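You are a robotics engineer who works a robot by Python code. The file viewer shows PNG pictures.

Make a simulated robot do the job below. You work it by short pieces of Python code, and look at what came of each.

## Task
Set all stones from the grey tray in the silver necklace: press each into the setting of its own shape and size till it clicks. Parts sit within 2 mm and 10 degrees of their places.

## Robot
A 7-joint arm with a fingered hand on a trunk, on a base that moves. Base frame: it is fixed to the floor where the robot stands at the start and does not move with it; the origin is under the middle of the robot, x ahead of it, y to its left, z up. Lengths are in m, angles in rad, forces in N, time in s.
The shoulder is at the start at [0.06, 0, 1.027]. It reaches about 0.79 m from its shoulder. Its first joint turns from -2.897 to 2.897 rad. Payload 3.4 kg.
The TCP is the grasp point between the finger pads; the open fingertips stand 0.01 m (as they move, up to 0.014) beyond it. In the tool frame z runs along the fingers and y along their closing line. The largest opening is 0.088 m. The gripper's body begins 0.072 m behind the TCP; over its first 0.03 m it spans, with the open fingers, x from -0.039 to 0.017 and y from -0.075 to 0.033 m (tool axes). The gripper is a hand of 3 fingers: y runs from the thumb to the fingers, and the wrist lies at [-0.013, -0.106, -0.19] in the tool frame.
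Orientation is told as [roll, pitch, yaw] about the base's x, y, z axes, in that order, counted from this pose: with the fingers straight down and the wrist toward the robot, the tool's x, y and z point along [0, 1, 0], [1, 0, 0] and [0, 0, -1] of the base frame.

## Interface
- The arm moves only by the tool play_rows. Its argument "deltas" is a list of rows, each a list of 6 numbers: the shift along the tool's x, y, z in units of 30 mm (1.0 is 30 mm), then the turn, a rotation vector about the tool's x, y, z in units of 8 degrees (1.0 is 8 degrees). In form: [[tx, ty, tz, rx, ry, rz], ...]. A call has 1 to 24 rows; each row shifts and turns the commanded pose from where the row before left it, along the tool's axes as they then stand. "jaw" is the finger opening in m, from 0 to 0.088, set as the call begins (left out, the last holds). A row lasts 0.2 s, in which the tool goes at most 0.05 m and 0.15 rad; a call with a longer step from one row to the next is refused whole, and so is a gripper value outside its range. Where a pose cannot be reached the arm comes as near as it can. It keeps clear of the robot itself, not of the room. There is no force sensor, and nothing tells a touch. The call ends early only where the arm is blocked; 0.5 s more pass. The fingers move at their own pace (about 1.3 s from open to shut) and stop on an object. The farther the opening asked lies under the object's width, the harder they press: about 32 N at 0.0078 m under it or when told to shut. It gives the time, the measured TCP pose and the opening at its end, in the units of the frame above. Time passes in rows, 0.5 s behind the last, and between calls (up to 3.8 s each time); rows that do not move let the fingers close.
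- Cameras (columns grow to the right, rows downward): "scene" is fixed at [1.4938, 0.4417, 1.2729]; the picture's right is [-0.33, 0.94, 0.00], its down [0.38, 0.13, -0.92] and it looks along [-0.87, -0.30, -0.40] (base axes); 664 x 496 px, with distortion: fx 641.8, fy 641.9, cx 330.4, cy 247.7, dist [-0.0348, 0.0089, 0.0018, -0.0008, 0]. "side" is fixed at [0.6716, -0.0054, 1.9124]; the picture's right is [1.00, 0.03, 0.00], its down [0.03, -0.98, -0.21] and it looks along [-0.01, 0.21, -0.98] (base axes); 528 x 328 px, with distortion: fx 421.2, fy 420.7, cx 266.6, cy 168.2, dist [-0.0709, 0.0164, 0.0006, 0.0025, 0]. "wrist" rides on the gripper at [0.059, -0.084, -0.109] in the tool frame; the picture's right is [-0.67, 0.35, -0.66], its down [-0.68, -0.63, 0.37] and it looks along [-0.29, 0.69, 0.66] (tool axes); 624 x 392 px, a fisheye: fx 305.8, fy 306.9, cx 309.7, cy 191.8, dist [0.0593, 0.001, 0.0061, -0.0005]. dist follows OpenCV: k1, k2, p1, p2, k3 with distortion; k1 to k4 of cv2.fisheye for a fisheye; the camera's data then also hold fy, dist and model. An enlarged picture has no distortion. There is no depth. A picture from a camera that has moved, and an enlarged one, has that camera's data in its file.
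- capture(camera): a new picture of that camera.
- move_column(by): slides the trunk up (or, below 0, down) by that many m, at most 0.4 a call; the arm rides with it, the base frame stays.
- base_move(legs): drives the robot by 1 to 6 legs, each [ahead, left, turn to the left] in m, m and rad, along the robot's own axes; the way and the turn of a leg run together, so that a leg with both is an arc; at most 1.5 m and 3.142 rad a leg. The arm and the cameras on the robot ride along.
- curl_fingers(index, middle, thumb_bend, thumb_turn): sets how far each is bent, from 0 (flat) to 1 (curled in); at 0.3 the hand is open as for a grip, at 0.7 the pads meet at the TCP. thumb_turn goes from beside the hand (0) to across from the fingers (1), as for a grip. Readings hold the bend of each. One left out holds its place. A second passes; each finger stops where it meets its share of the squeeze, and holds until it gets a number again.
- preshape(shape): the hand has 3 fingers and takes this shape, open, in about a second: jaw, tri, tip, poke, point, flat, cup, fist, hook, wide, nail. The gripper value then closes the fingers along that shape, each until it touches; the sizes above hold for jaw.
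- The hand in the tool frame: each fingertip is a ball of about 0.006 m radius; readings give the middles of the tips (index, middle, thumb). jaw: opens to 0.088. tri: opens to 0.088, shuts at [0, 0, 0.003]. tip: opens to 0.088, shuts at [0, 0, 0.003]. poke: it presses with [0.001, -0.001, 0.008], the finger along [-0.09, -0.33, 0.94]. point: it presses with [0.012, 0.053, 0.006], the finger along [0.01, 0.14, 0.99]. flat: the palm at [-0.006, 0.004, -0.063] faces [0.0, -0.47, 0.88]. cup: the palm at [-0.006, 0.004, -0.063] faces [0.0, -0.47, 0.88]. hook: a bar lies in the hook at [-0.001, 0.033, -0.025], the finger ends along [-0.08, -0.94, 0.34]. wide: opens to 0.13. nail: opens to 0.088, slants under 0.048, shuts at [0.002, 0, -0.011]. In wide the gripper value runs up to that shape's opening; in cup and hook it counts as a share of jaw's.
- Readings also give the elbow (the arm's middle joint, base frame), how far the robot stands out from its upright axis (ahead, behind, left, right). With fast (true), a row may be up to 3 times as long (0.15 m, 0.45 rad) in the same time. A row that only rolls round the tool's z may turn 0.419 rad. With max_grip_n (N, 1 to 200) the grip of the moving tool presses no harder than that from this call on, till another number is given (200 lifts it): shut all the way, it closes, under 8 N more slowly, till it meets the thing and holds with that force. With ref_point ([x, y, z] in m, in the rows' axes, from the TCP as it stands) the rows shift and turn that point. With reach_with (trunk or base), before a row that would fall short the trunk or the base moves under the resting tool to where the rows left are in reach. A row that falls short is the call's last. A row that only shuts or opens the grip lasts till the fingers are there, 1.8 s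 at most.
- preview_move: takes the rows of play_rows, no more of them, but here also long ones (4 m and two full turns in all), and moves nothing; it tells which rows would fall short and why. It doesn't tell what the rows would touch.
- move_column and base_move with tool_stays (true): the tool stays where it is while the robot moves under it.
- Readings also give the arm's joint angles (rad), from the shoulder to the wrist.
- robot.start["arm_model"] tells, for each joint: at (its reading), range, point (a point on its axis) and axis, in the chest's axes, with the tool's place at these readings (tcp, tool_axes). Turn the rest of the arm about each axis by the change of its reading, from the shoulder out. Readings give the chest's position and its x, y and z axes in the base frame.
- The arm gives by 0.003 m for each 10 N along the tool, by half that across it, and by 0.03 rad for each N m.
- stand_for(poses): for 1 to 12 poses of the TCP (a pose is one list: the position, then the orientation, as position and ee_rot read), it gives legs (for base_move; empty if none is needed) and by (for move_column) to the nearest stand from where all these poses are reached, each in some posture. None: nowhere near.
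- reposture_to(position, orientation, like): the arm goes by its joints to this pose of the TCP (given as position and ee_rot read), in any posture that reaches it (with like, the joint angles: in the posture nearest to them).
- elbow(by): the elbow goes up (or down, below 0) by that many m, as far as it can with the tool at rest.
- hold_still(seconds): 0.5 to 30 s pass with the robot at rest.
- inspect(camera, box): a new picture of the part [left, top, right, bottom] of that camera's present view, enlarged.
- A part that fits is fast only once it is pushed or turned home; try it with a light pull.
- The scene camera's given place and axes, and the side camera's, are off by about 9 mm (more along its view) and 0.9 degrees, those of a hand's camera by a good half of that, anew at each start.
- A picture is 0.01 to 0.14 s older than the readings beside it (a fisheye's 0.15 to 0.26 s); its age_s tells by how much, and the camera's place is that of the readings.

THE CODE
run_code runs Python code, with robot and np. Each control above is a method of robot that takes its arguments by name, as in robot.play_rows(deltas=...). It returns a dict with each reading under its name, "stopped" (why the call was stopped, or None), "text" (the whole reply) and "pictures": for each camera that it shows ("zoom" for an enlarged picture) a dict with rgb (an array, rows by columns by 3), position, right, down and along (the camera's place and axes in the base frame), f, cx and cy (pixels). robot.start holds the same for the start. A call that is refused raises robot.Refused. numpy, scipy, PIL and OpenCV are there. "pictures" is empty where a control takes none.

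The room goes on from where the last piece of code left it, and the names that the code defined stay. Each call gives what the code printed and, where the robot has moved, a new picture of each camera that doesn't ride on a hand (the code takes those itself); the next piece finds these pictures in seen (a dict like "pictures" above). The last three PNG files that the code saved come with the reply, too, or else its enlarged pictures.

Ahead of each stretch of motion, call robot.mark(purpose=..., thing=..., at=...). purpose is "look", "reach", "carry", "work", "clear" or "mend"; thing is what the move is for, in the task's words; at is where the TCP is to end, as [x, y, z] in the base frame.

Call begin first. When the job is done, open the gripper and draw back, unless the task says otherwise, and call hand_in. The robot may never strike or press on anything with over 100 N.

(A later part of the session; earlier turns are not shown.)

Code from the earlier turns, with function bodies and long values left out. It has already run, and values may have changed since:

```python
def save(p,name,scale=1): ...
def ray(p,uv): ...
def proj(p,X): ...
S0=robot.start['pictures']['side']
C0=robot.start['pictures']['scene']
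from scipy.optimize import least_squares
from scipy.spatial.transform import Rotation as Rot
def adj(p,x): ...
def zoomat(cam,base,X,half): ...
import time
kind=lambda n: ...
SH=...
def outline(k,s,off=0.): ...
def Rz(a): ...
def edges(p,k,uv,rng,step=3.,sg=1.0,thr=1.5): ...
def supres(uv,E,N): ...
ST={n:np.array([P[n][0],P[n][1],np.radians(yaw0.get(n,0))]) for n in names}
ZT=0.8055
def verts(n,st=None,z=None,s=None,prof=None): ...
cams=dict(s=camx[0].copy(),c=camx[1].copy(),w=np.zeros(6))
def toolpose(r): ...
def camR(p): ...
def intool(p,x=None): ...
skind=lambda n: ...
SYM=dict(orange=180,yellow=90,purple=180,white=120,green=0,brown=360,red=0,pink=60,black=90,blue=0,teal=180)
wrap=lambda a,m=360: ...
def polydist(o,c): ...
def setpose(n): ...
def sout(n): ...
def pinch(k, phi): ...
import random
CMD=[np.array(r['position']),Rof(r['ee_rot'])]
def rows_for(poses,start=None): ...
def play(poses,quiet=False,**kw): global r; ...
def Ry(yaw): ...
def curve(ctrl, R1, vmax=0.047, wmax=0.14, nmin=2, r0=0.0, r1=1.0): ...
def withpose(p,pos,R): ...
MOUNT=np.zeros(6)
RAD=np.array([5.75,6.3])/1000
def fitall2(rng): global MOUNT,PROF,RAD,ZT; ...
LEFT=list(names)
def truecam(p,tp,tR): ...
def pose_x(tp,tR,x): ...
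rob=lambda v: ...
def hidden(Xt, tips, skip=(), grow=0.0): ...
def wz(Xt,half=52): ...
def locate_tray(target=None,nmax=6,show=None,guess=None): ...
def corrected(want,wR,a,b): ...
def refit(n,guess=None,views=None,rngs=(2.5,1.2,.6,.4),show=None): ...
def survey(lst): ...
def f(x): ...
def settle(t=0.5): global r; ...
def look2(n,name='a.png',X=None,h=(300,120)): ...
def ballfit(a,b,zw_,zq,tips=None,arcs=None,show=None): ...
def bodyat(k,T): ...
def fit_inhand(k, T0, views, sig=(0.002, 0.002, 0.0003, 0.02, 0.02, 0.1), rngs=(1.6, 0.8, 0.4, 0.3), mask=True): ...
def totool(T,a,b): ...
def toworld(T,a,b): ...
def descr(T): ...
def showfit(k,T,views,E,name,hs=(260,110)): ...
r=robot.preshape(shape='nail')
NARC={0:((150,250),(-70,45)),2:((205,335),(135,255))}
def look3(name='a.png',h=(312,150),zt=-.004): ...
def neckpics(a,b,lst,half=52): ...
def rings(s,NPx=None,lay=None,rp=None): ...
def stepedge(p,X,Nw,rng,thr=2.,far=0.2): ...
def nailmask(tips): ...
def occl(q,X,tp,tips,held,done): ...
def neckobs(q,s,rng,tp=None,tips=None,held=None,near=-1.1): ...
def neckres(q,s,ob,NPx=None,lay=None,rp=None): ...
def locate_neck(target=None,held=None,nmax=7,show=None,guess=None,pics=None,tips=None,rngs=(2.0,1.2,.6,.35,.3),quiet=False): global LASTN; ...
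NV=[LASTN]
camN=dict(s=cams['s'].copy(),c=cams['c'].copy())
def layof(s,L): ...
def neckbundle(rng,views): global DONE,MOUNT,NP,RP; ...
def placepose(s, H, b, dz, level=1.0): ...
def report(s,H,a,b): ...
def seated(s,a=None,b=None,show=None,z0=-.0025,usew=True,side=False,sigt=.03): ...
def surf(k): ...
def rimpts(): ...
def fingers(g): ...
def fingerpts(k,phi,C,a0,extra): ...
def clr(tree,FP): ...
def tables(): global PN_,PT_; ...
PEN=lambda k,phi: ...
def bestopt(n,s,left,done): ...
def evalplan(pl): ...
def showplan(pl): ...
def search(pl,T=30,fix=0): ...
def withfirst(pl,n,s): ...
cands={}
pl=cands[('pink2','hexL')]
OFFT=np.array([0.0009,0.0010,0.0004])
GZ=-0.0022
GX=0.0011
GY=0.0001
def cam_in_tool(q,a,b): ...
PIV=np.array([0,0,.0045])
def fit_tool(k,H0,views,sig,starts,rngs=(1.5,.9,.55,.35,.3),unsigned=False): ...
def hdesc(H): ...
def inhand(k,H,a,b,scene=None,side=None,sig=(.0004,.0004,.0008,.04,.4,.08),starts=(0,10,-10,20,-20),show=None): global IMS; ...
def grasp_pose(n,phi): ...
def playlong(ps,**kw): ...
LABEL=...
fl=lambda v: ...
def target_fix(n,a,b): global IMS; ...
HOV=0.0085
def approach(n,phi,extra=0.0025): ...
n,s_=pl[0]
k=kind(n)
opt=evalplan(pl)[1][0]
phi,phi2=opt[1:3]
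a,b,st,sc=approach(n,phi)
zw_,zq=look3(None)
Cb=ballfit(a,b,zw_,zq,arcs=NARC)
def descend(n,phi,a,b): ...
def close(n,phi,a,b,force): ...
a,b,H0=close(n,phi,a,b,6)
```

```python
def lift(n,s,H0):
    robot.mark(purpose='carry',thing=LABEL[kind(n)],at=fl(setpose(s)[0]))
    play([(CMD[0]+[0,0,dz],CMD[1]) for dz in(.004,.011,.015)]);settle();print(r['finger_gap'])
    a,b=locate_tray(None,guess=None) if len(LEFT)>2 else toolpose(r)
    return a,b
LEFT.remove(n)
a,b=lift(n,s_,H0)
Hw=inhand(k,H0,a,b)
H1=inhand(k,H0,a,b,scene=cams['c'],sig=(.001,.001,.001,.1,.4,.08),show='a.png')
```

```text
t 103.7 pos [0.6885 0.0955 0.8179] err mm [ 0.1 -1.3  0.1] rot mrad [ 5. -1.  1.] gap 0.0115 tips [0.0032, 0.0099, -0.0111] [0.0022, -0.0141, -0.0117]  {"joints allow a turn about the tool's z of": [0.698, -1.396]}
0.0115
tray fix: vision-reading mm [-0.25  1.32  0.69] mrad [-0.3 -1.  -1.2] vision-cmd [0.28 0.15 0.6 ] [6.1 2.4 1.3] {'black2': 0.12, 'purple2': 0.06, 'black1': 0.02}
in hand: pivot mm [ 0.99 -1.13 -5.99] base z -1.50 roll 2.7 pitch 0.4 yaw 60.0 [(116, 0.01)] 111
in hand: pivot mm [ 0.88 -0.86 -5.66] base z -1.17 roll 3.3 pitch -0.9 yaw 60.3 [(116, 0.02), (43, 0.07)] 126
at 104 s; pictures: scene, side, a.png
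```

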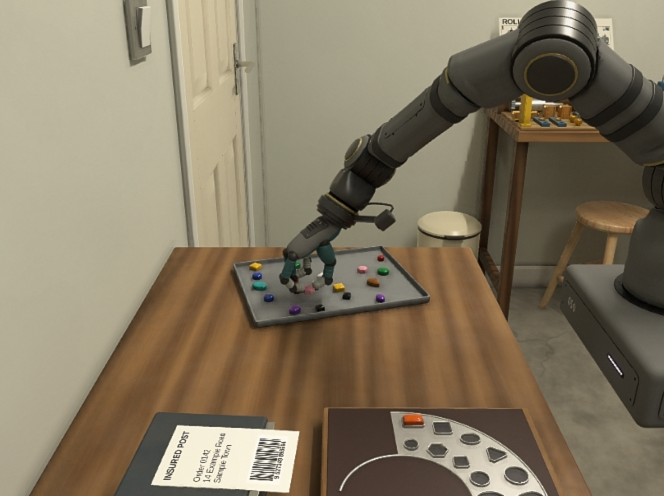

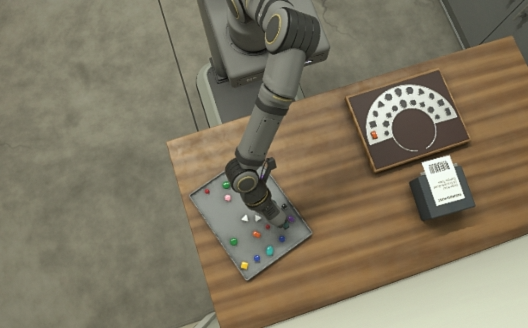

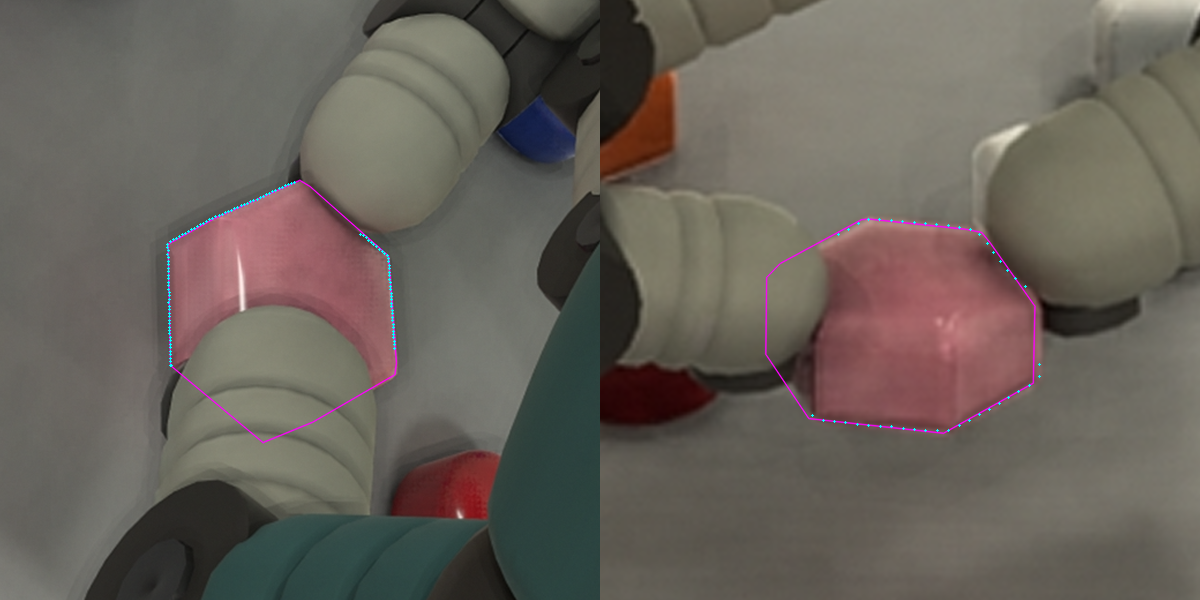

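```python
OFFN=np.array([-0.0006,0.0006,0.0008])
def unrolled(H):
    # the stone's pose if it hung level from the same pivot
    p=H[0]+H[1]@PIV;z=H[1][:,2];ax=np.cross(z,[0,0,-1.]);s=np.linalg.norm(ax);R=Rot.from_rotvec(ax/max(s,1e-9)*np.arcsin(s)).as_matrix()@H[1]
    return p-R@PIV,R
def placepose(s,H,yaw,dz):
    k=skind(s);X,a0=setpose(s);Hu=unrolled(H);wR=Ry(yaw);Rs=wR@Hu[1]
    if SYM[k]: wR=Rz(np.radians(wrap(np.degrees(a0-np.arctan2(Rs[1,0],Rs[0,0])),SYM[k])))@wR
    return X+[0,0,dz]-wR@Hu[0],wR
def report(s,H,a,b):
    k=skind(s);X,a0=setpose(s);T=toworld(unrolled(H),a,b);d=b.T@(T[0]-X);yw=wrap(np.degrees(np.arctan2(T[1][1,0],T[1][0,0])-a0),SYM[k]) if SYM[k] else 0
    print('stone vs',s,'(tool x,y; height) mm',np.round([d[0]*1000,d[1]*1000,(T[0]-X)[2]*1000],2),'yaw',round(yw,1));return d,yw
def carry(n,s,phi2,H,dz=0.0045,straight=False):
    k=kind(n);yaw=np.degrees(setpose(s)[1])+phi2;want,wR=placepose(s,H,yaw,dz);tgt=want-OFFN
    c=[CMD[0]+[0,0,.03],CMD[0]+[0,0,.085]] if straight else [CMD[0]+[0,0,.065]]
    ps=curve(c+[tgt+[0,0,.06],tgt+[0,0,.025],tgt],wR,r0=.03,r1=.95)
    if straight: ps=[(CMD[0]+[0,0,.003],CMD[1])]+ps
    pv=robot.preview_move(deltas=rows_for(ps[:24]))['text'].split('\n')[0];print(len(ps),'rows;',pv)
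    assert 'every row is in reach' in pv
    robot.mark(purpose='carry',thing=LABEL[k],at=fl(want-[0,0,dz+.002]))
    playlong(ps);settle()
    a,b=locate_neck(held=(k,H));NV.append(LASTN);print('gap',r['finger_gap'],'joints',r['joint angles'])
    return a,b,yaw
a,b,yaw=carry(n,s_,phi2,H1)
Hw=inhand(k,H0,a,b);report(s_,Hw,a,b)
H2=inhand(k,H0,a,b,scene=camN['c'],sig=(.001,.001,.001,.1,.4,.08),show='a.png');report(s_,H2,a,b);
```

```text
13 rows; every row is in reach
t 107.6 pos [0.9797 0.3556 0.8325] err mm [-0.3  1.9  0.6] rot mrad [2. 2. 0.] gap 0.0111 tips [0.0032, 0.0099, -0.0111] [0.0007, -0.0133, -0.0127]  {"joints allow a turn about the tool's z of": [5.934, -3.491]}
neck fix: vision-reading mm [-0.2   0.11  0.14] mrad [-0.8 -0.   0.6] vision-cmd [-0.46  1.99  0.86] [1.2 2.3 0.8] {'hexL': (34, 0.02), 'blackL': (110, 0.07), 'sqL': (85, 0.01), 'ovalL': (120, 0.05), 'blueL': (136, 0.04), 'triL': (138, 0.06), 'teal': (174, 0.05)}
gap 0.0103 joints [-1.169, 0.44, -0.576, 2.15, 1.808, 0.12, -1.573]
in hand: pivot mm [ 0.69 -1.37 -5.9 ] base z -1.50 roll 12.0 pitch -0.1 yaw 62.3 [(114, 0.06)] 73
stone vs hexL (tool x,y; height) mm [ 0.95 -1.3   4.8 ] yaw 2.6
in hand: pivot mm [ 0.58 -1.1  -5.21] base z -0.98 roll 20.1 pitch -0.2 yaw 58.6 [(134, 0.09), (65, 0.08)] 100
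stone vs hexL (tool x,y; height) mm [ 0.84 -1.04  4.11] yaw -0.1
at 108 s; pictures: scene, side, a.png
```

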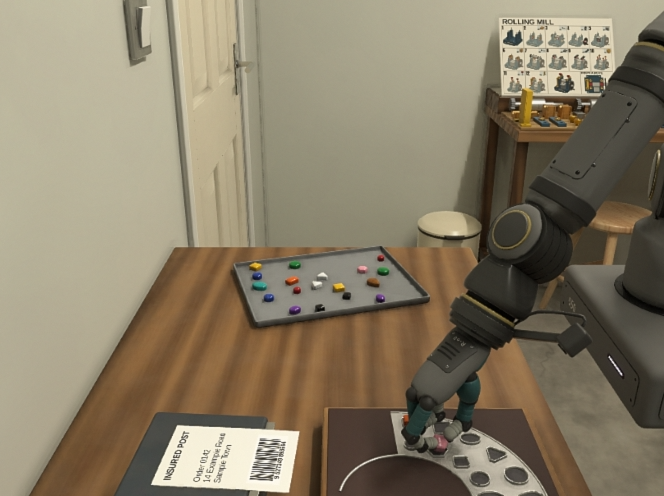

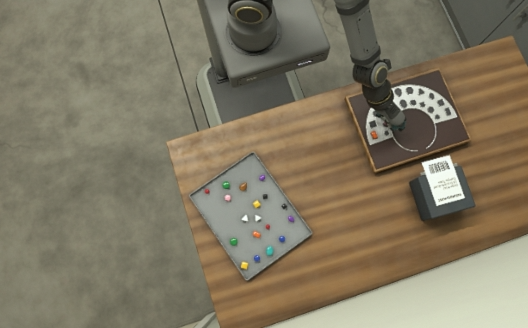

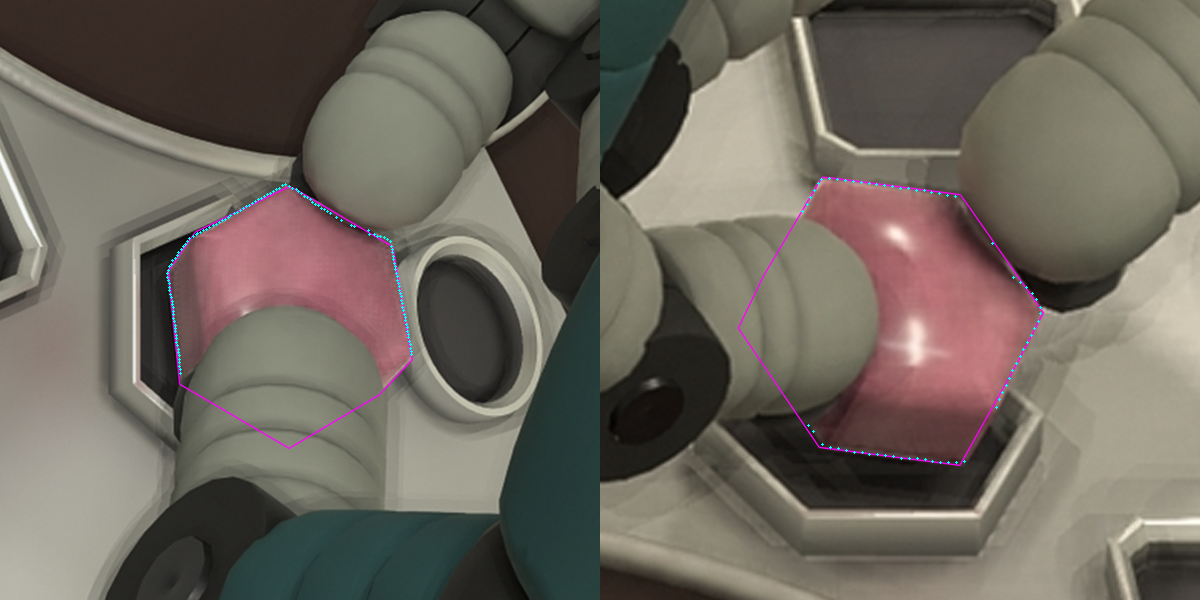

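```python
def blend(H0,H,wx=.6):
    Hu=unrolled(H);p=Hu[0].copy();p[0]=wx*H0[0][0]+(1-wx)*p[0];p[1]=.5*(H0[0][1]+p[1]);return p,Hu[1]
def insert(s,H,yaw,a,b,over=0.0006):
    want,wR=placepose(s,H,yaw,-0.0021);tp_,tR_=corrected(want,wR,a,b);dz=CMD[0][2]-tp_[2]
    robot.mark(purpose='work',thing='press the '+LABEL[skind(s)]+' into its setting',at=fl(want))
    zs_=[dz-.0002]+list(np.linspace(dz-.0012,-over,max(3,int((dz+over)/.0016)+1)))
    play([(tp_+[0,0,z],tR_) for z in zs_]);settle()
    X,a0=setpose(s);a,b=locate_neck(held=(skind(s),totool((X-[0,0,.0021],Rz(a0)),*toolpose(r))));print('TCP over rim',round((a-X)[2]*1000,2),'lateral err',np.round(b.T@(a-want)*1000,2),r['finger_gap'])
    return a,b
Hb=blend(H0,H2);report(s_,Hb,a,b)
a,b=insert(s_,Hb,yaw,a,b)
x=seated(s_,a,b,show='a.png')
```

```text
stone vs hexL (tool x,y; height) mm [ 1.05 -1.04  4.11] yaw -0.1
t 109.7 pos [0.9793 0.3531 0.8265] err mm [-0.8  0.9  1.4] rot mrad [ 2.  3. -3.] gap 0.011 tips [0.0032, 0.0099, -0.0111] [0.001, -0.0135, -0.0115]  {"joints allow a turn about the tool's z of": [5.934, -3.491]}
neck fix: vision-reading mm [0.24 0.19 0.9 ] mrad [-0.6  0.2  1.2] vision-cmd [-0.64  1.04  2.33] [ 1.2  3.3 -1.9] {'hexL': (13, 0.01), 'blackL': (121, 0.09), 'sqL': (88, 0.01), 'ovalL': (114, 0.04), 'blueL': (136, 0.03), 'triL': (138, 0.05), 'teal': (180, 0.04)}
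TCP over rim -1.94 lateral err [-0.84  0.48 -0.87] 0.0111
seated hexL mm [-0.01 -0.06 -1.39] rot deg [ 0.2 -0.   0.3] [(8, 0.06), (6, 0.15)]
at 110 s; pictures: scene, side, a.png
```

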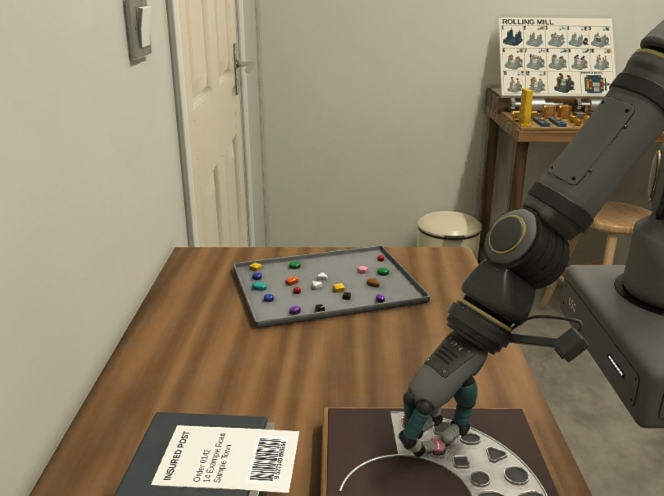

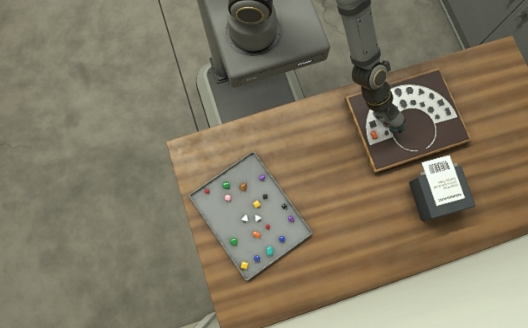

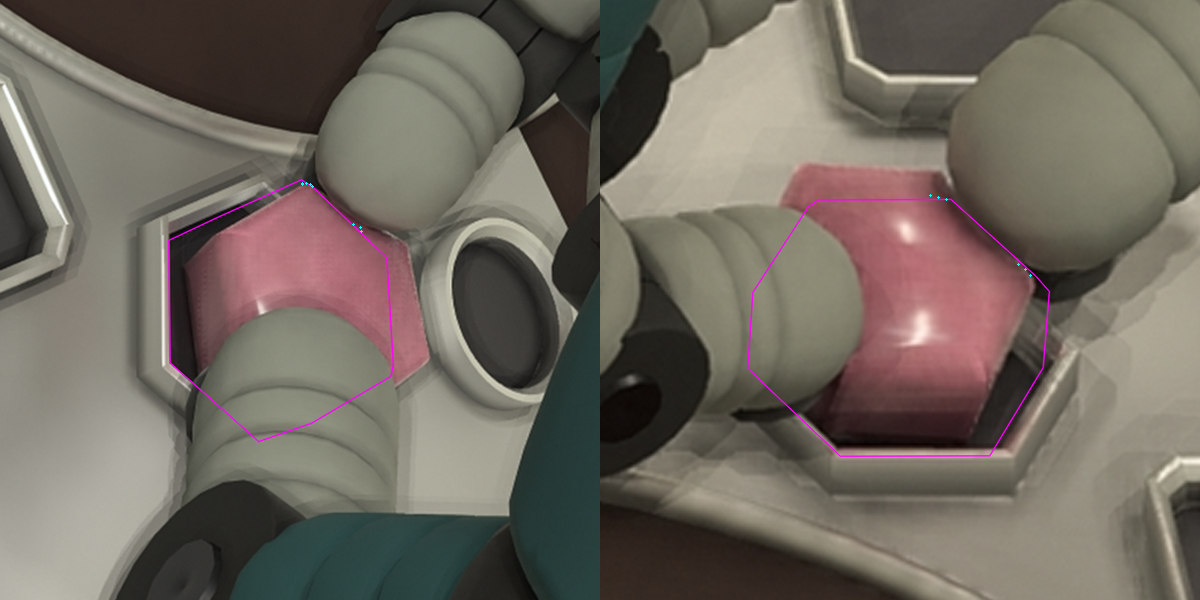

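```python
H3=inhand(k,H2,a,b,scene=camN['c'],sig=(.001,.001,.0015,.1,.4,.08),starts=(0,-6,6,-12),show='a.png');report(s_,H3,a,b)
def contacts(s,H,a,b):
    k=skind(s);X,a0=setpose(s);T=toworld(H,a,b);o=outline(k,SH[k]);q=o if len(o)<12 else o[::4]
    B=np.c_[q,np.zeros(len(q))]@T[1].T+T[0];so=sout(s)
    for p in B: print(np.round(b.T@(p-X)*[1000,1000,-1000],2),'outside by %.2f'%polydist(so,p[:2]))
contacts(s_,H3,a,b)
```

```text
in hand: pivot mm [ 0.27 -0.89 -5.96] base z -1.56 roll 12.0 pitch 2.3 yaw 61.5 [(115, 0.03), (36, 0.08)] 101
stone vs hexL (tool x,y; height) mm [-1.36  0.7  -0.48] yaw 1.6
[ 6.4   0.19 -2.21] outside by -2.05
[ 1.84 -7.34 -0.93] outside by -0.37
[-6.85 -7.01  0.9 ] outside by 1.72
[-10.98   0.85   1.45] outside by 2.24
[-6.42  8.37  0.17] outside by 2.07
[ 2.27  8.04 -1.66] outside by 0.35
at 110 s; pictures: a.png
```

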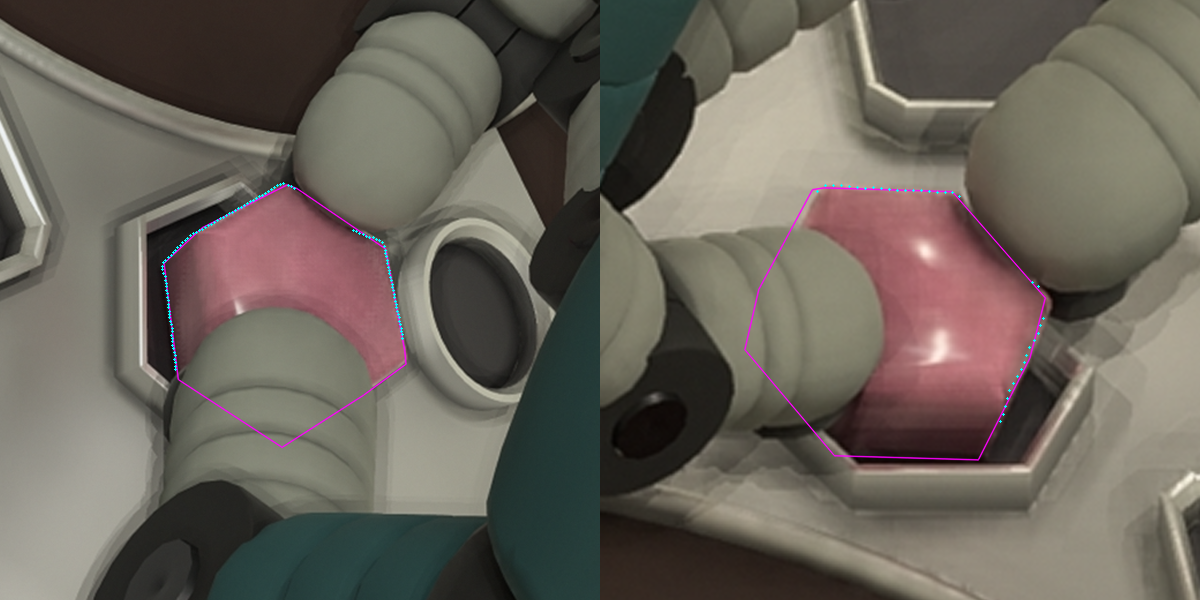

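```python
robot.mark(purpose='mend',thing='pink hexagonal stone (sits tilted in its setting)',at=fl(CMD[0]+b@[.001,0,0]))
p0=CMD[0].copy()
play([(p0+b@[0.0004,-.0001,-.0014],CMD[1]),(p0+b@[0.0012,-.0002,-.002],CMD[1]),(p0+b@[0.0017,-.0002,-.002],CMD[1])]);settle()
a,b=locate_neck(held=(k,H3))
H4=inhand(k,H3,a,b,scene=camN['c'],sig=(.001,.001,.0015,.1,.4,.08),starts=(0,-6,6,-12),show='a.png');report(s_,H4,a,b);contacts(s_,H4,a,b)
```

```text
t 110.9 pos [0.9819 0.3542 0.8283] err mm [0.9 0.5 1.2] rot mrad [ 2.  4. -3.] gap 0.0099 tips [0.0019, 0.0095, -0.0099] [0.0009, -0.0133, -0.0103]  {"joints allow a turn about the tool's z of": [5.934, -3.491]}
neck fix: vision-reading mm [-1.71  0.14 -0.35] mrad [0.1 0.  2.1] vision-cmd [-0.92  0.76  1.19] [ 2.6  3.8 -1. ] {'hexL': (29, 0.04), 'blackL': (112, 0.08), 'sqL': (86, 0.02), 'ovalL': (104, 0.03), 'blueL': (136, 0.03), 'triL': (138, 0.06), 'teal': (179, 0.04)}
in hand: pivot mm [ 0.39 -0.6  -5.41] base z -0.93 roll 5.0 pitch 3.9 yaw 62.0 [(109, 0.06), (69, 0.07)] 114
stone vs hexL (tool x,y; height) mm [ 0.07  0.75 -0.18] yaw 1.7
[ 8.53  0.11 -0.9 ] outside by -0.24
[ 3.86 -7.4   0.03] outside by -0.32
[-4.99 -7.07  0.78] outside by 0.14
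[-9.18  0.78  0.6 ] outside by 0.62
[-4.51  8.28 -0.32] outside by 0.57
[ 4.34  7.95 -1.07] outside by 0.27
at 111 s; pictures: scene, side, a.png
```

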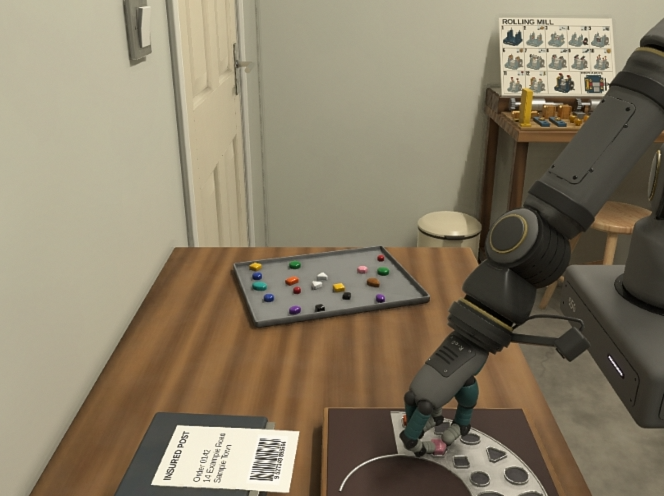

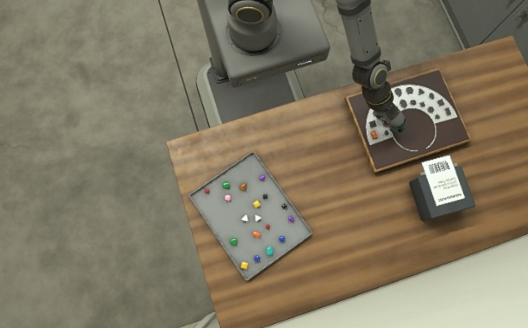

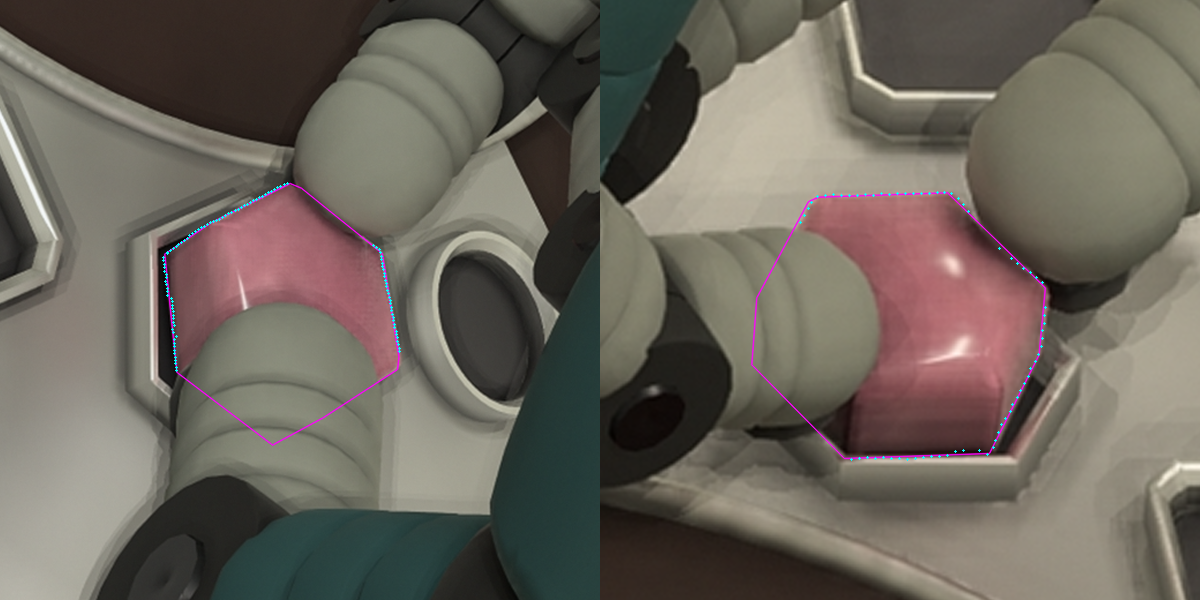

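```python
robot.mark(purpose='work',thing='press the pink hexagonal stone into its setting',at=fl(CMD[0]-[0,0,.003]))
p0=CMD[0]+b@[0.0001,-.0004,0]
play([(p0-[0,0,dz],CMD[1]) for dz in(.0007,.0018,.003,.0042,.005)]);settle()
X,a0=setpose(s_);a,b=locate_neck(held=(k,H4));print('TCP over rim',round((a-X)[2]*1000,2),r['finger_gap'],r['fingertips'])
x=seated(s_,a,b,show='a.png',z0=-.002)
```

```text
t 112.7 pos [0.9814 0.3545 0.8258] err mm [0.6 0.5 3.7] rot mrad [ 2. -3. -2.] gap 0.0109 tips [0.0021, 0.0098, -0.0111] [0.0017, -0.0136, -0.0125]  {"joints allow a turn about the tool's z of": [5.934, -3.491]}
neck fix: vision-reading mm [-1.37  0.07 -0.26] mrad [-0.6  1.1  0.3] vision-cmd [-0.74  0.56  3.48] [ 1.7 -1.5 -1.8] {'hexL': (16, 0.02), 'blackL': (115, 0.08), 'sqL': (78, 0.02), 'ovalL': (91, 0.03), 'blueL': (135, 0.04), 'triL': (138, 0.07), 'teal': (178, 0.05)}
TCP over rim -3.79 0.011 [[0.0021, 0.0098, -0.0111], [-0.0069, -0.0022, -0.0492], [0.0017, -0.0136, -0.0125]]
seated hexL mm [ 0.13  0.03 -2.17] rot deg [ 0.3  0.6 -0.2] [(56, 0.07), (32, 0.07)]
at 113 s; pictures: scene, side, a.png
```

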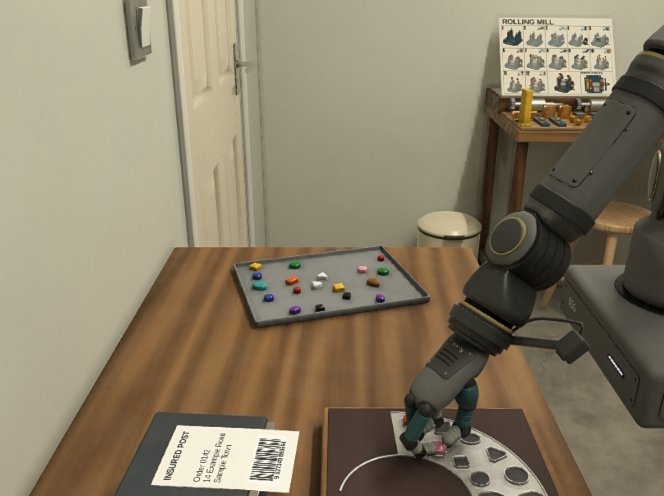

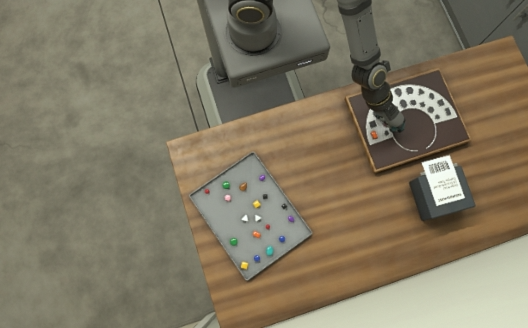

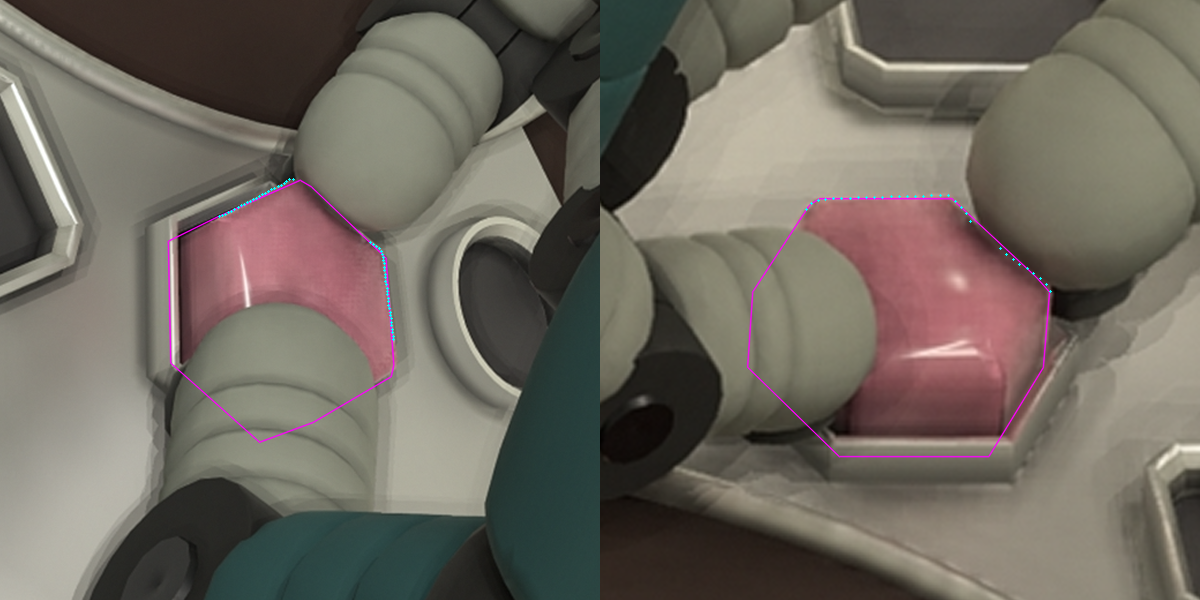

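```python
def pull(s,a,force=4):
    X,a0=setpose(s);pre=max(0,(a-CMD[0])[2]-0.0008);p0=CMD[0].copy();top=X[2]+0.003-0.0003-p0[2]
    robot.mark(purpose='work',thing='light pull on the '+LABEL[skind(s)],at=fl(p0+[0,0,top]))
    zs_=[pre]+list(np.linspace(pre+.0012,top,4))
    play([(p0+[0,0,z],CMD[1]) for z in zs_],max_grip_n=force);settle()
    a,b=locate_neck(held=(skind(s),totool((X-[0,0,.0021],Rz(a0)),*toolpose(r))));print('TCP over rim',round((a-X)[2]*1000,2),'gap',r['finger_gap'])
    return a,b
a,b=pull(s_,a)
x=seated(s_,a,b,show='a.png',z0=-.002)
```

```text
t 114.7 pos [0.9818 0.354  0.832 ] err mm [ 1. -0. -0.] rot mrad [ 3.  2. -1.] gap 0.0 tips [0.0032, 0.0042, -0.0096] [0.0021, -0.0068, -0.0118]  {"joints allow a turn about the tool's z of": [5.934, -3.491]}
neck fix: vision-reading mm [-1.86  0.46  0.7 ] mrad [-1.2  0.9  0.2] vision-cmd [-0.73  0.45  0.66] [ 1.4  3.3 -0.8] {'blackL': (113, 0.08), 'sqL': (150, 0.03), 'ovalL': (131, 0.02), 'blueL': (136, 0.04), 'triL': (137, 0.09), 'rectL': (18, 0.11), 'teal': (178, 0.04)}
TCP over rim 3.36 gap 0.0
seated hexL mm [-0.02  0.03 -1.86] rot deg [-0.2 -0.3 -0. ] [(21, 0.09), (12, 0.04)]
at 115 s; pictures: scene, side, a.png
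```

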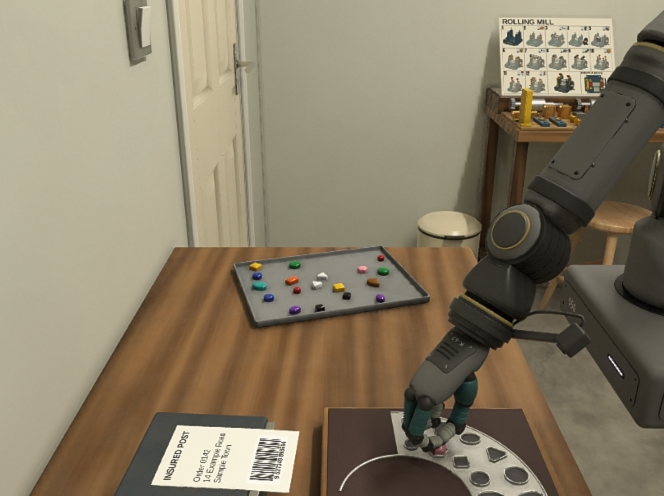

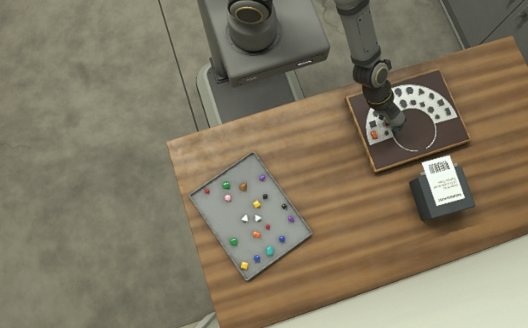

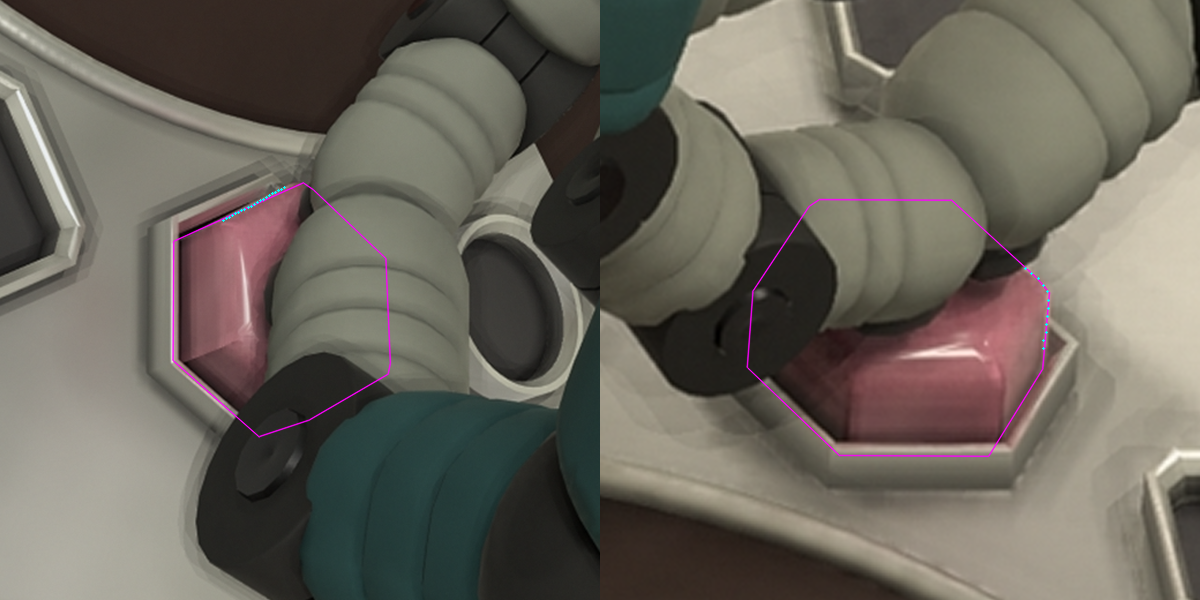

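```python
X,a0=setpose(s_)
want=X+[0,0,0.003]-b@[0.002,-0.0002,0];p0=CMD[0]+want-a
robot.mark(purpose='work',thing='press the pink hexagonal stone till it clicks',at=fl(want-[0,0,.003]))
play([(p0-[0,0,dz],CMD[1]) for dz in(0,0,.001,.003,.006,.009,.0115)],jaw=0.0035);settle()
a,b=locate_neck(held=(k,totool((X-[0,0,.0021],Rz(a0)),*toolpose(r))));print(r['finger_gap'],r['fingertips'],(a-X)*1000)
x=seated(s_,a,b,show='a.png',z0=-.0025)
```

```text
t 117.2 pos [0.9797 0.3539 0.8274] err mm [0.8 0.5 7.2] rot mrad [ 1. -6. -3.] gap 0.0082 tips [0.0031, 0.008, -0.0117] [0.0014, -0.007, -0.0144]  {"joints allow a turn about the tool's z of": [5.934, -3.491]}
neck fix: vision-reading mm [-0.82 -0.7  -0.1 ] mrad [-1.1  0.9  0.2] vision-cmd [ 0.01 -0.24  7.12] [ 0.  -4.7 -2.9] {'hexL': (18, 0.03), 'blackL': (126, 0.08), 'sqL': (118, 0.02), 'ovalL': (131, 0.03), 'blueL': (136, 0.02), 'triL': (137, 0.06), 'rectL': (3, 0.1)}
0.0081 [[0.0031, 0.008, -0.0117], [-0.0069, -0.0028, -0.0463], [0.0014, -0.007, -0.0144]] [-0.3934 -2.3521 -2.0374]
seated hexL mm [-0.03  0.11 -2.1 ] rot deg [-0.1  0.1 -0.1] [(31, 0.1), (6, 0.08)]
at 118 s; pictures: scene, side, a.png
```

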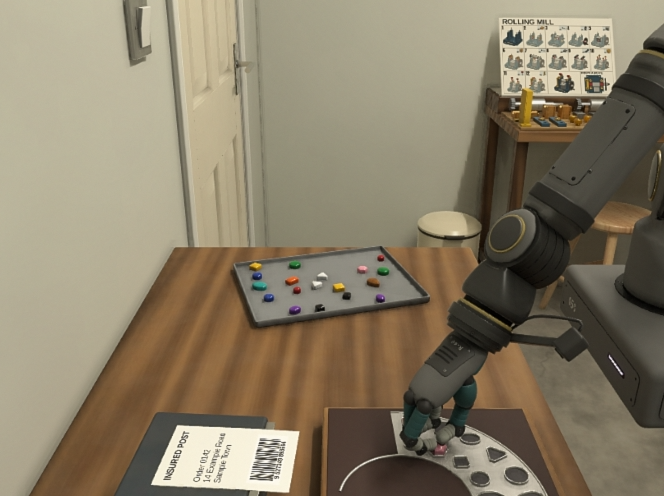

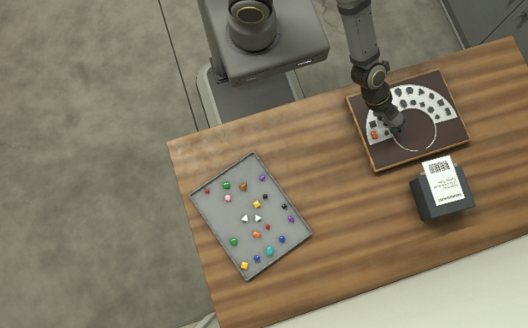

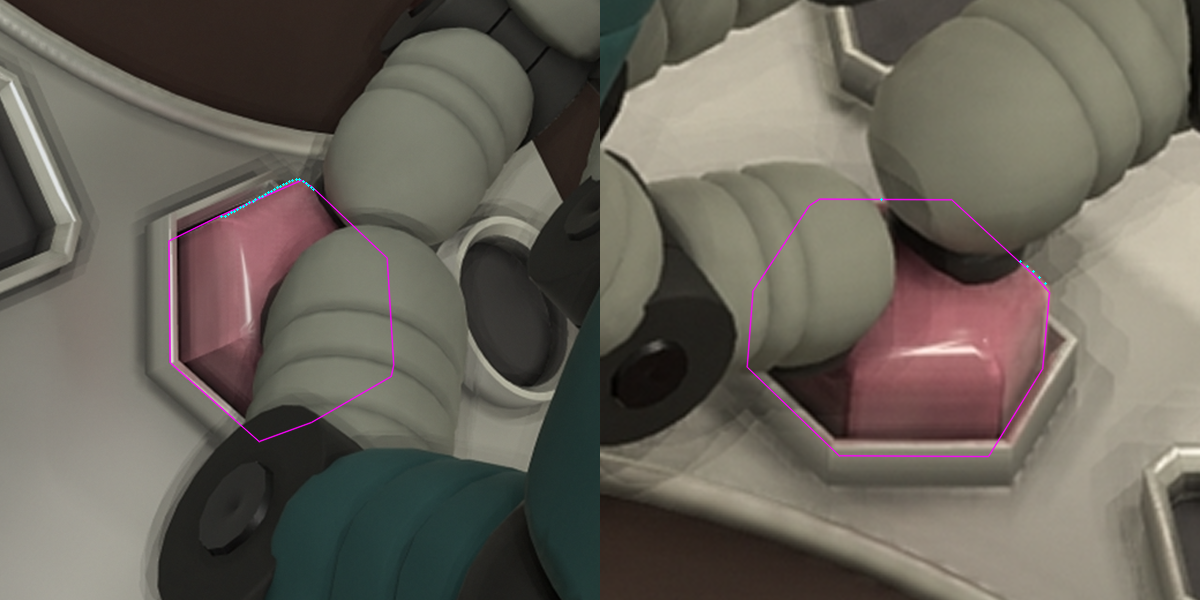

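```python
bb=Ry(yaw)
want=X+[0,0,-0.0034]-bb@[0.0014,-0.0006,0];p0=want-np.array([-0.0007,0.0005,0.0008])
robot.mark(purpose='work',thing='light pull on the pink hexagonal stone',at=fl(want+[0,0,.002]))
play([(p0+[0,0,dz],CMD[1]) for dz in(.002,.0055,.006,.006,.004,.0015,0)],jaw=0.018)
play([(CMD[0],CMD[1])],jaw=0.0,max_grip_n=12);settle()
hs=lambda:(k,totool((X-[0,0,.0021],Rz(a0)),*toolpose(r)))
a,b=locate_neck(held=hs(),quiet=True);print('TCP over rim',round((a-X)[2]*1000,2),'vision-cmd',np.round((a-CMD[0])*1000,2),r['fingertips']);x=seated(s_,a,b,show='a.png',z0=-.002)
for i in range(2):
    play([(CMD[0]+[0,0,.0012],CMD[1])]);settle()
    a,b=locate_neck(held=hs(),quiet=True);print('TCP over rim',round((a-X)[2]*1000,2),'vision-cmd',np.round((a-CMD[0])*1000,2),r['fingertips']);x=seated(s_,a,b,show='b.png',z0=-.002)
```

```text
t 119.8 pos [0.9801 0.3543 0.8265] err mm [0.6 0.7 1.4] rot mrad [ 2.  4. -0.] gap 0.0188 tips [0.002, 0.0152, -0.0108] [0.0018, -0.0162, -0.0123]  {"joints allow a turn about the tool's z of": [5.934, -3.491]}
t 121.1 pos [0.98   0.354  0.8264] err mm [0.5 0.4 1.3] rot mrad [ 2.  4. -0.] gap 0.0109 tips [0.0025, 0.0113, -0.0104] [0.0017, -0.0129, -0.0125]  {"joints allow a turn about the tool's z of": [5.934, -3.491]}
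TCP over rim -2.91 vision-cmd [-0.38  0.22  1.29] [[0.0025, 0.0113, -0.0104], [-0.007, -0.0019, -0.0468], [0.0017, -0.0129, -0.0125]]
seated hexL mm [-0.03  0.01 -2.27] rot deg [ 0.1  0.1 -0.1] [(82, 0.08), (33, 0.09)]
t 122.1 pos [0.98   0.354  0.8265] err mm [0.5 0.4 0.2] rot mrad [ 2.  4. -0.] gap 0.0103 tips [0.0025, 0.0113, -0.0104] [0.0017, -0.0129, -0.0125]  {"joints allow a turn about the tool's z of": [5.934, -3.491]}
TCP over rim -2.66 vision-cmd [-0.37  0.23  0.34] [[0.0034, 0.0106, -0.0095], [-0.0067, -0.0029, -0.0481], [0.0017, -0.0129, -0.0125]]
seated hexL mm [ 0.04 -0.01 -2.2 ] rot deg [ 0.2 -0.2 -0.1] [(56, 0.07), (33, 0.1)]
t 123.1 pos [0.9801 0.3539 0.8269] err mm [ 0.6  0.3 -0.6] rot mrad [ 3.  6. -0.] gap 0.0094 tips [0.0034, 0.0106, -0.0095] [0.0017, -0.0129, -0.0125]  {"joints allow a turn about the tool's z of": [5.934, -3.491]}
TCP over rim -2.19 vision-cmd [-0.26  0.16 -0.39] [[0.0034, 0.0106, -0.0095], [-0.0067, -0.0029, -0.0481], [0.0017, -0.0129, -0.0125]]
seated hexL mm [ 0.02  0.01 -2.23] rot deg [ 0.1 -0.1 -0. ] [(60, 0.07), (33, 0.09)]
at 124 s; pictures: scene, side, a.png, b.png
```

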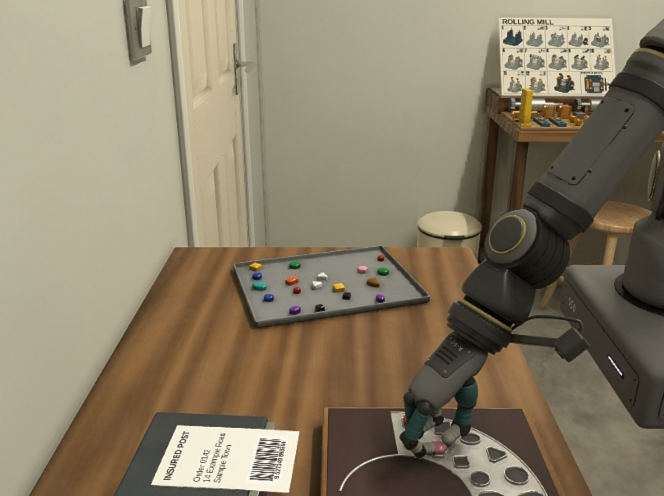

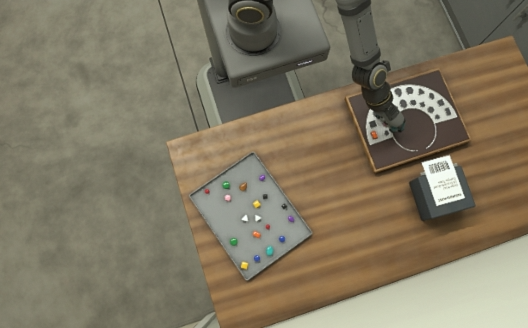

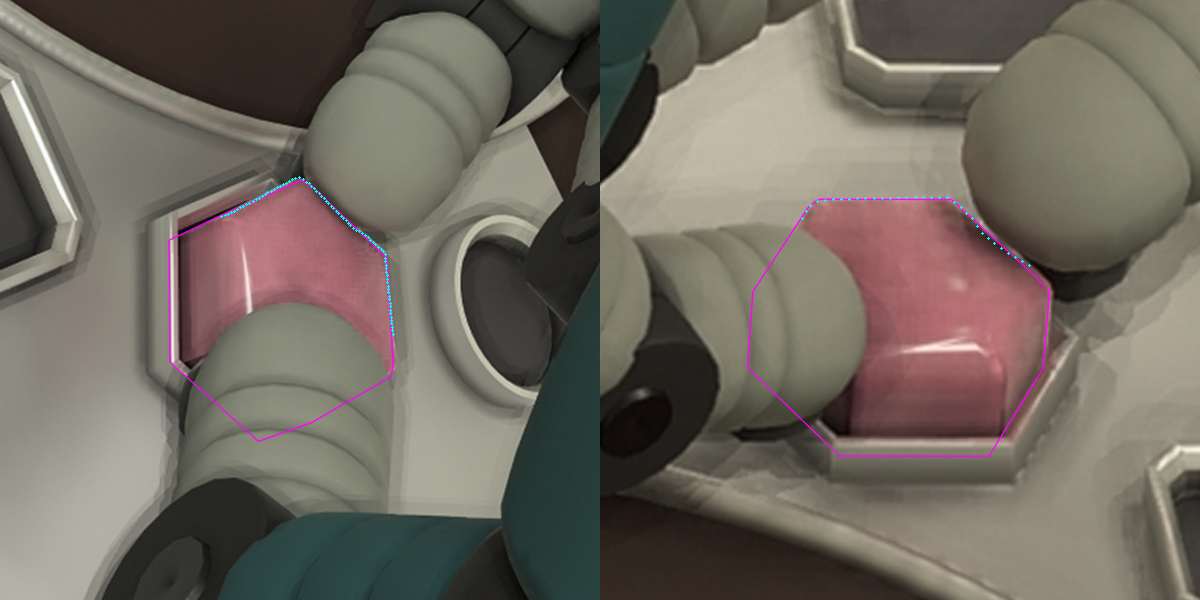

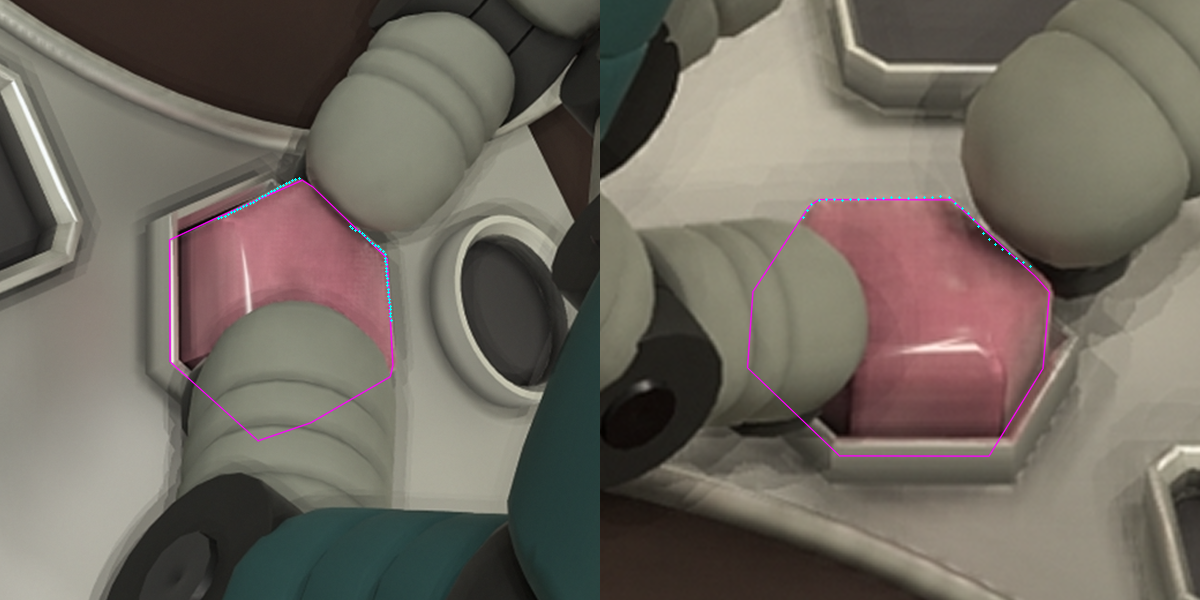

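```python
for i in range(1):
    play([(CMD[0]+[0,0,.0014],CMD[1])]);settle()
    a,b=locate_neck(held=hs(),quiet=True);print('TCP over rim',round((a-X)[2]*1000,2),'vision-cmd',np.round((a-CMD[0])*1000,2),r['fingertips']);x=seated(s_,a,b,show='b.png',z0=-.002)
```

```text
t 124.3 pos [0.9804 0.3538 0.8303] err mm [0.9 0.2 1.4] rot mrad [ 1.  4. -0.] gap 0.0041 tips [0.0043, 0.0032, -0.0131] [0.0019, -0.0071, -0.0142]  {"joints allow a turn about the tool's z of": [5.934, -3.491]}
TCP over rim 1.13 vision-cmd [-0.49  0.89  1.53] [[0.0041, 0.0041, -0.0103], [-0.0082, -0.0036, -0.0394], [0.0022, -0.0054, -0.0104]]
seated hexL mm [-0.    0.   -1.58] rot deg [ 0. -0. -0.] [(19, 0.11), (1, 0.0)]
at 125 s; pictures: scene, side, b.png
```

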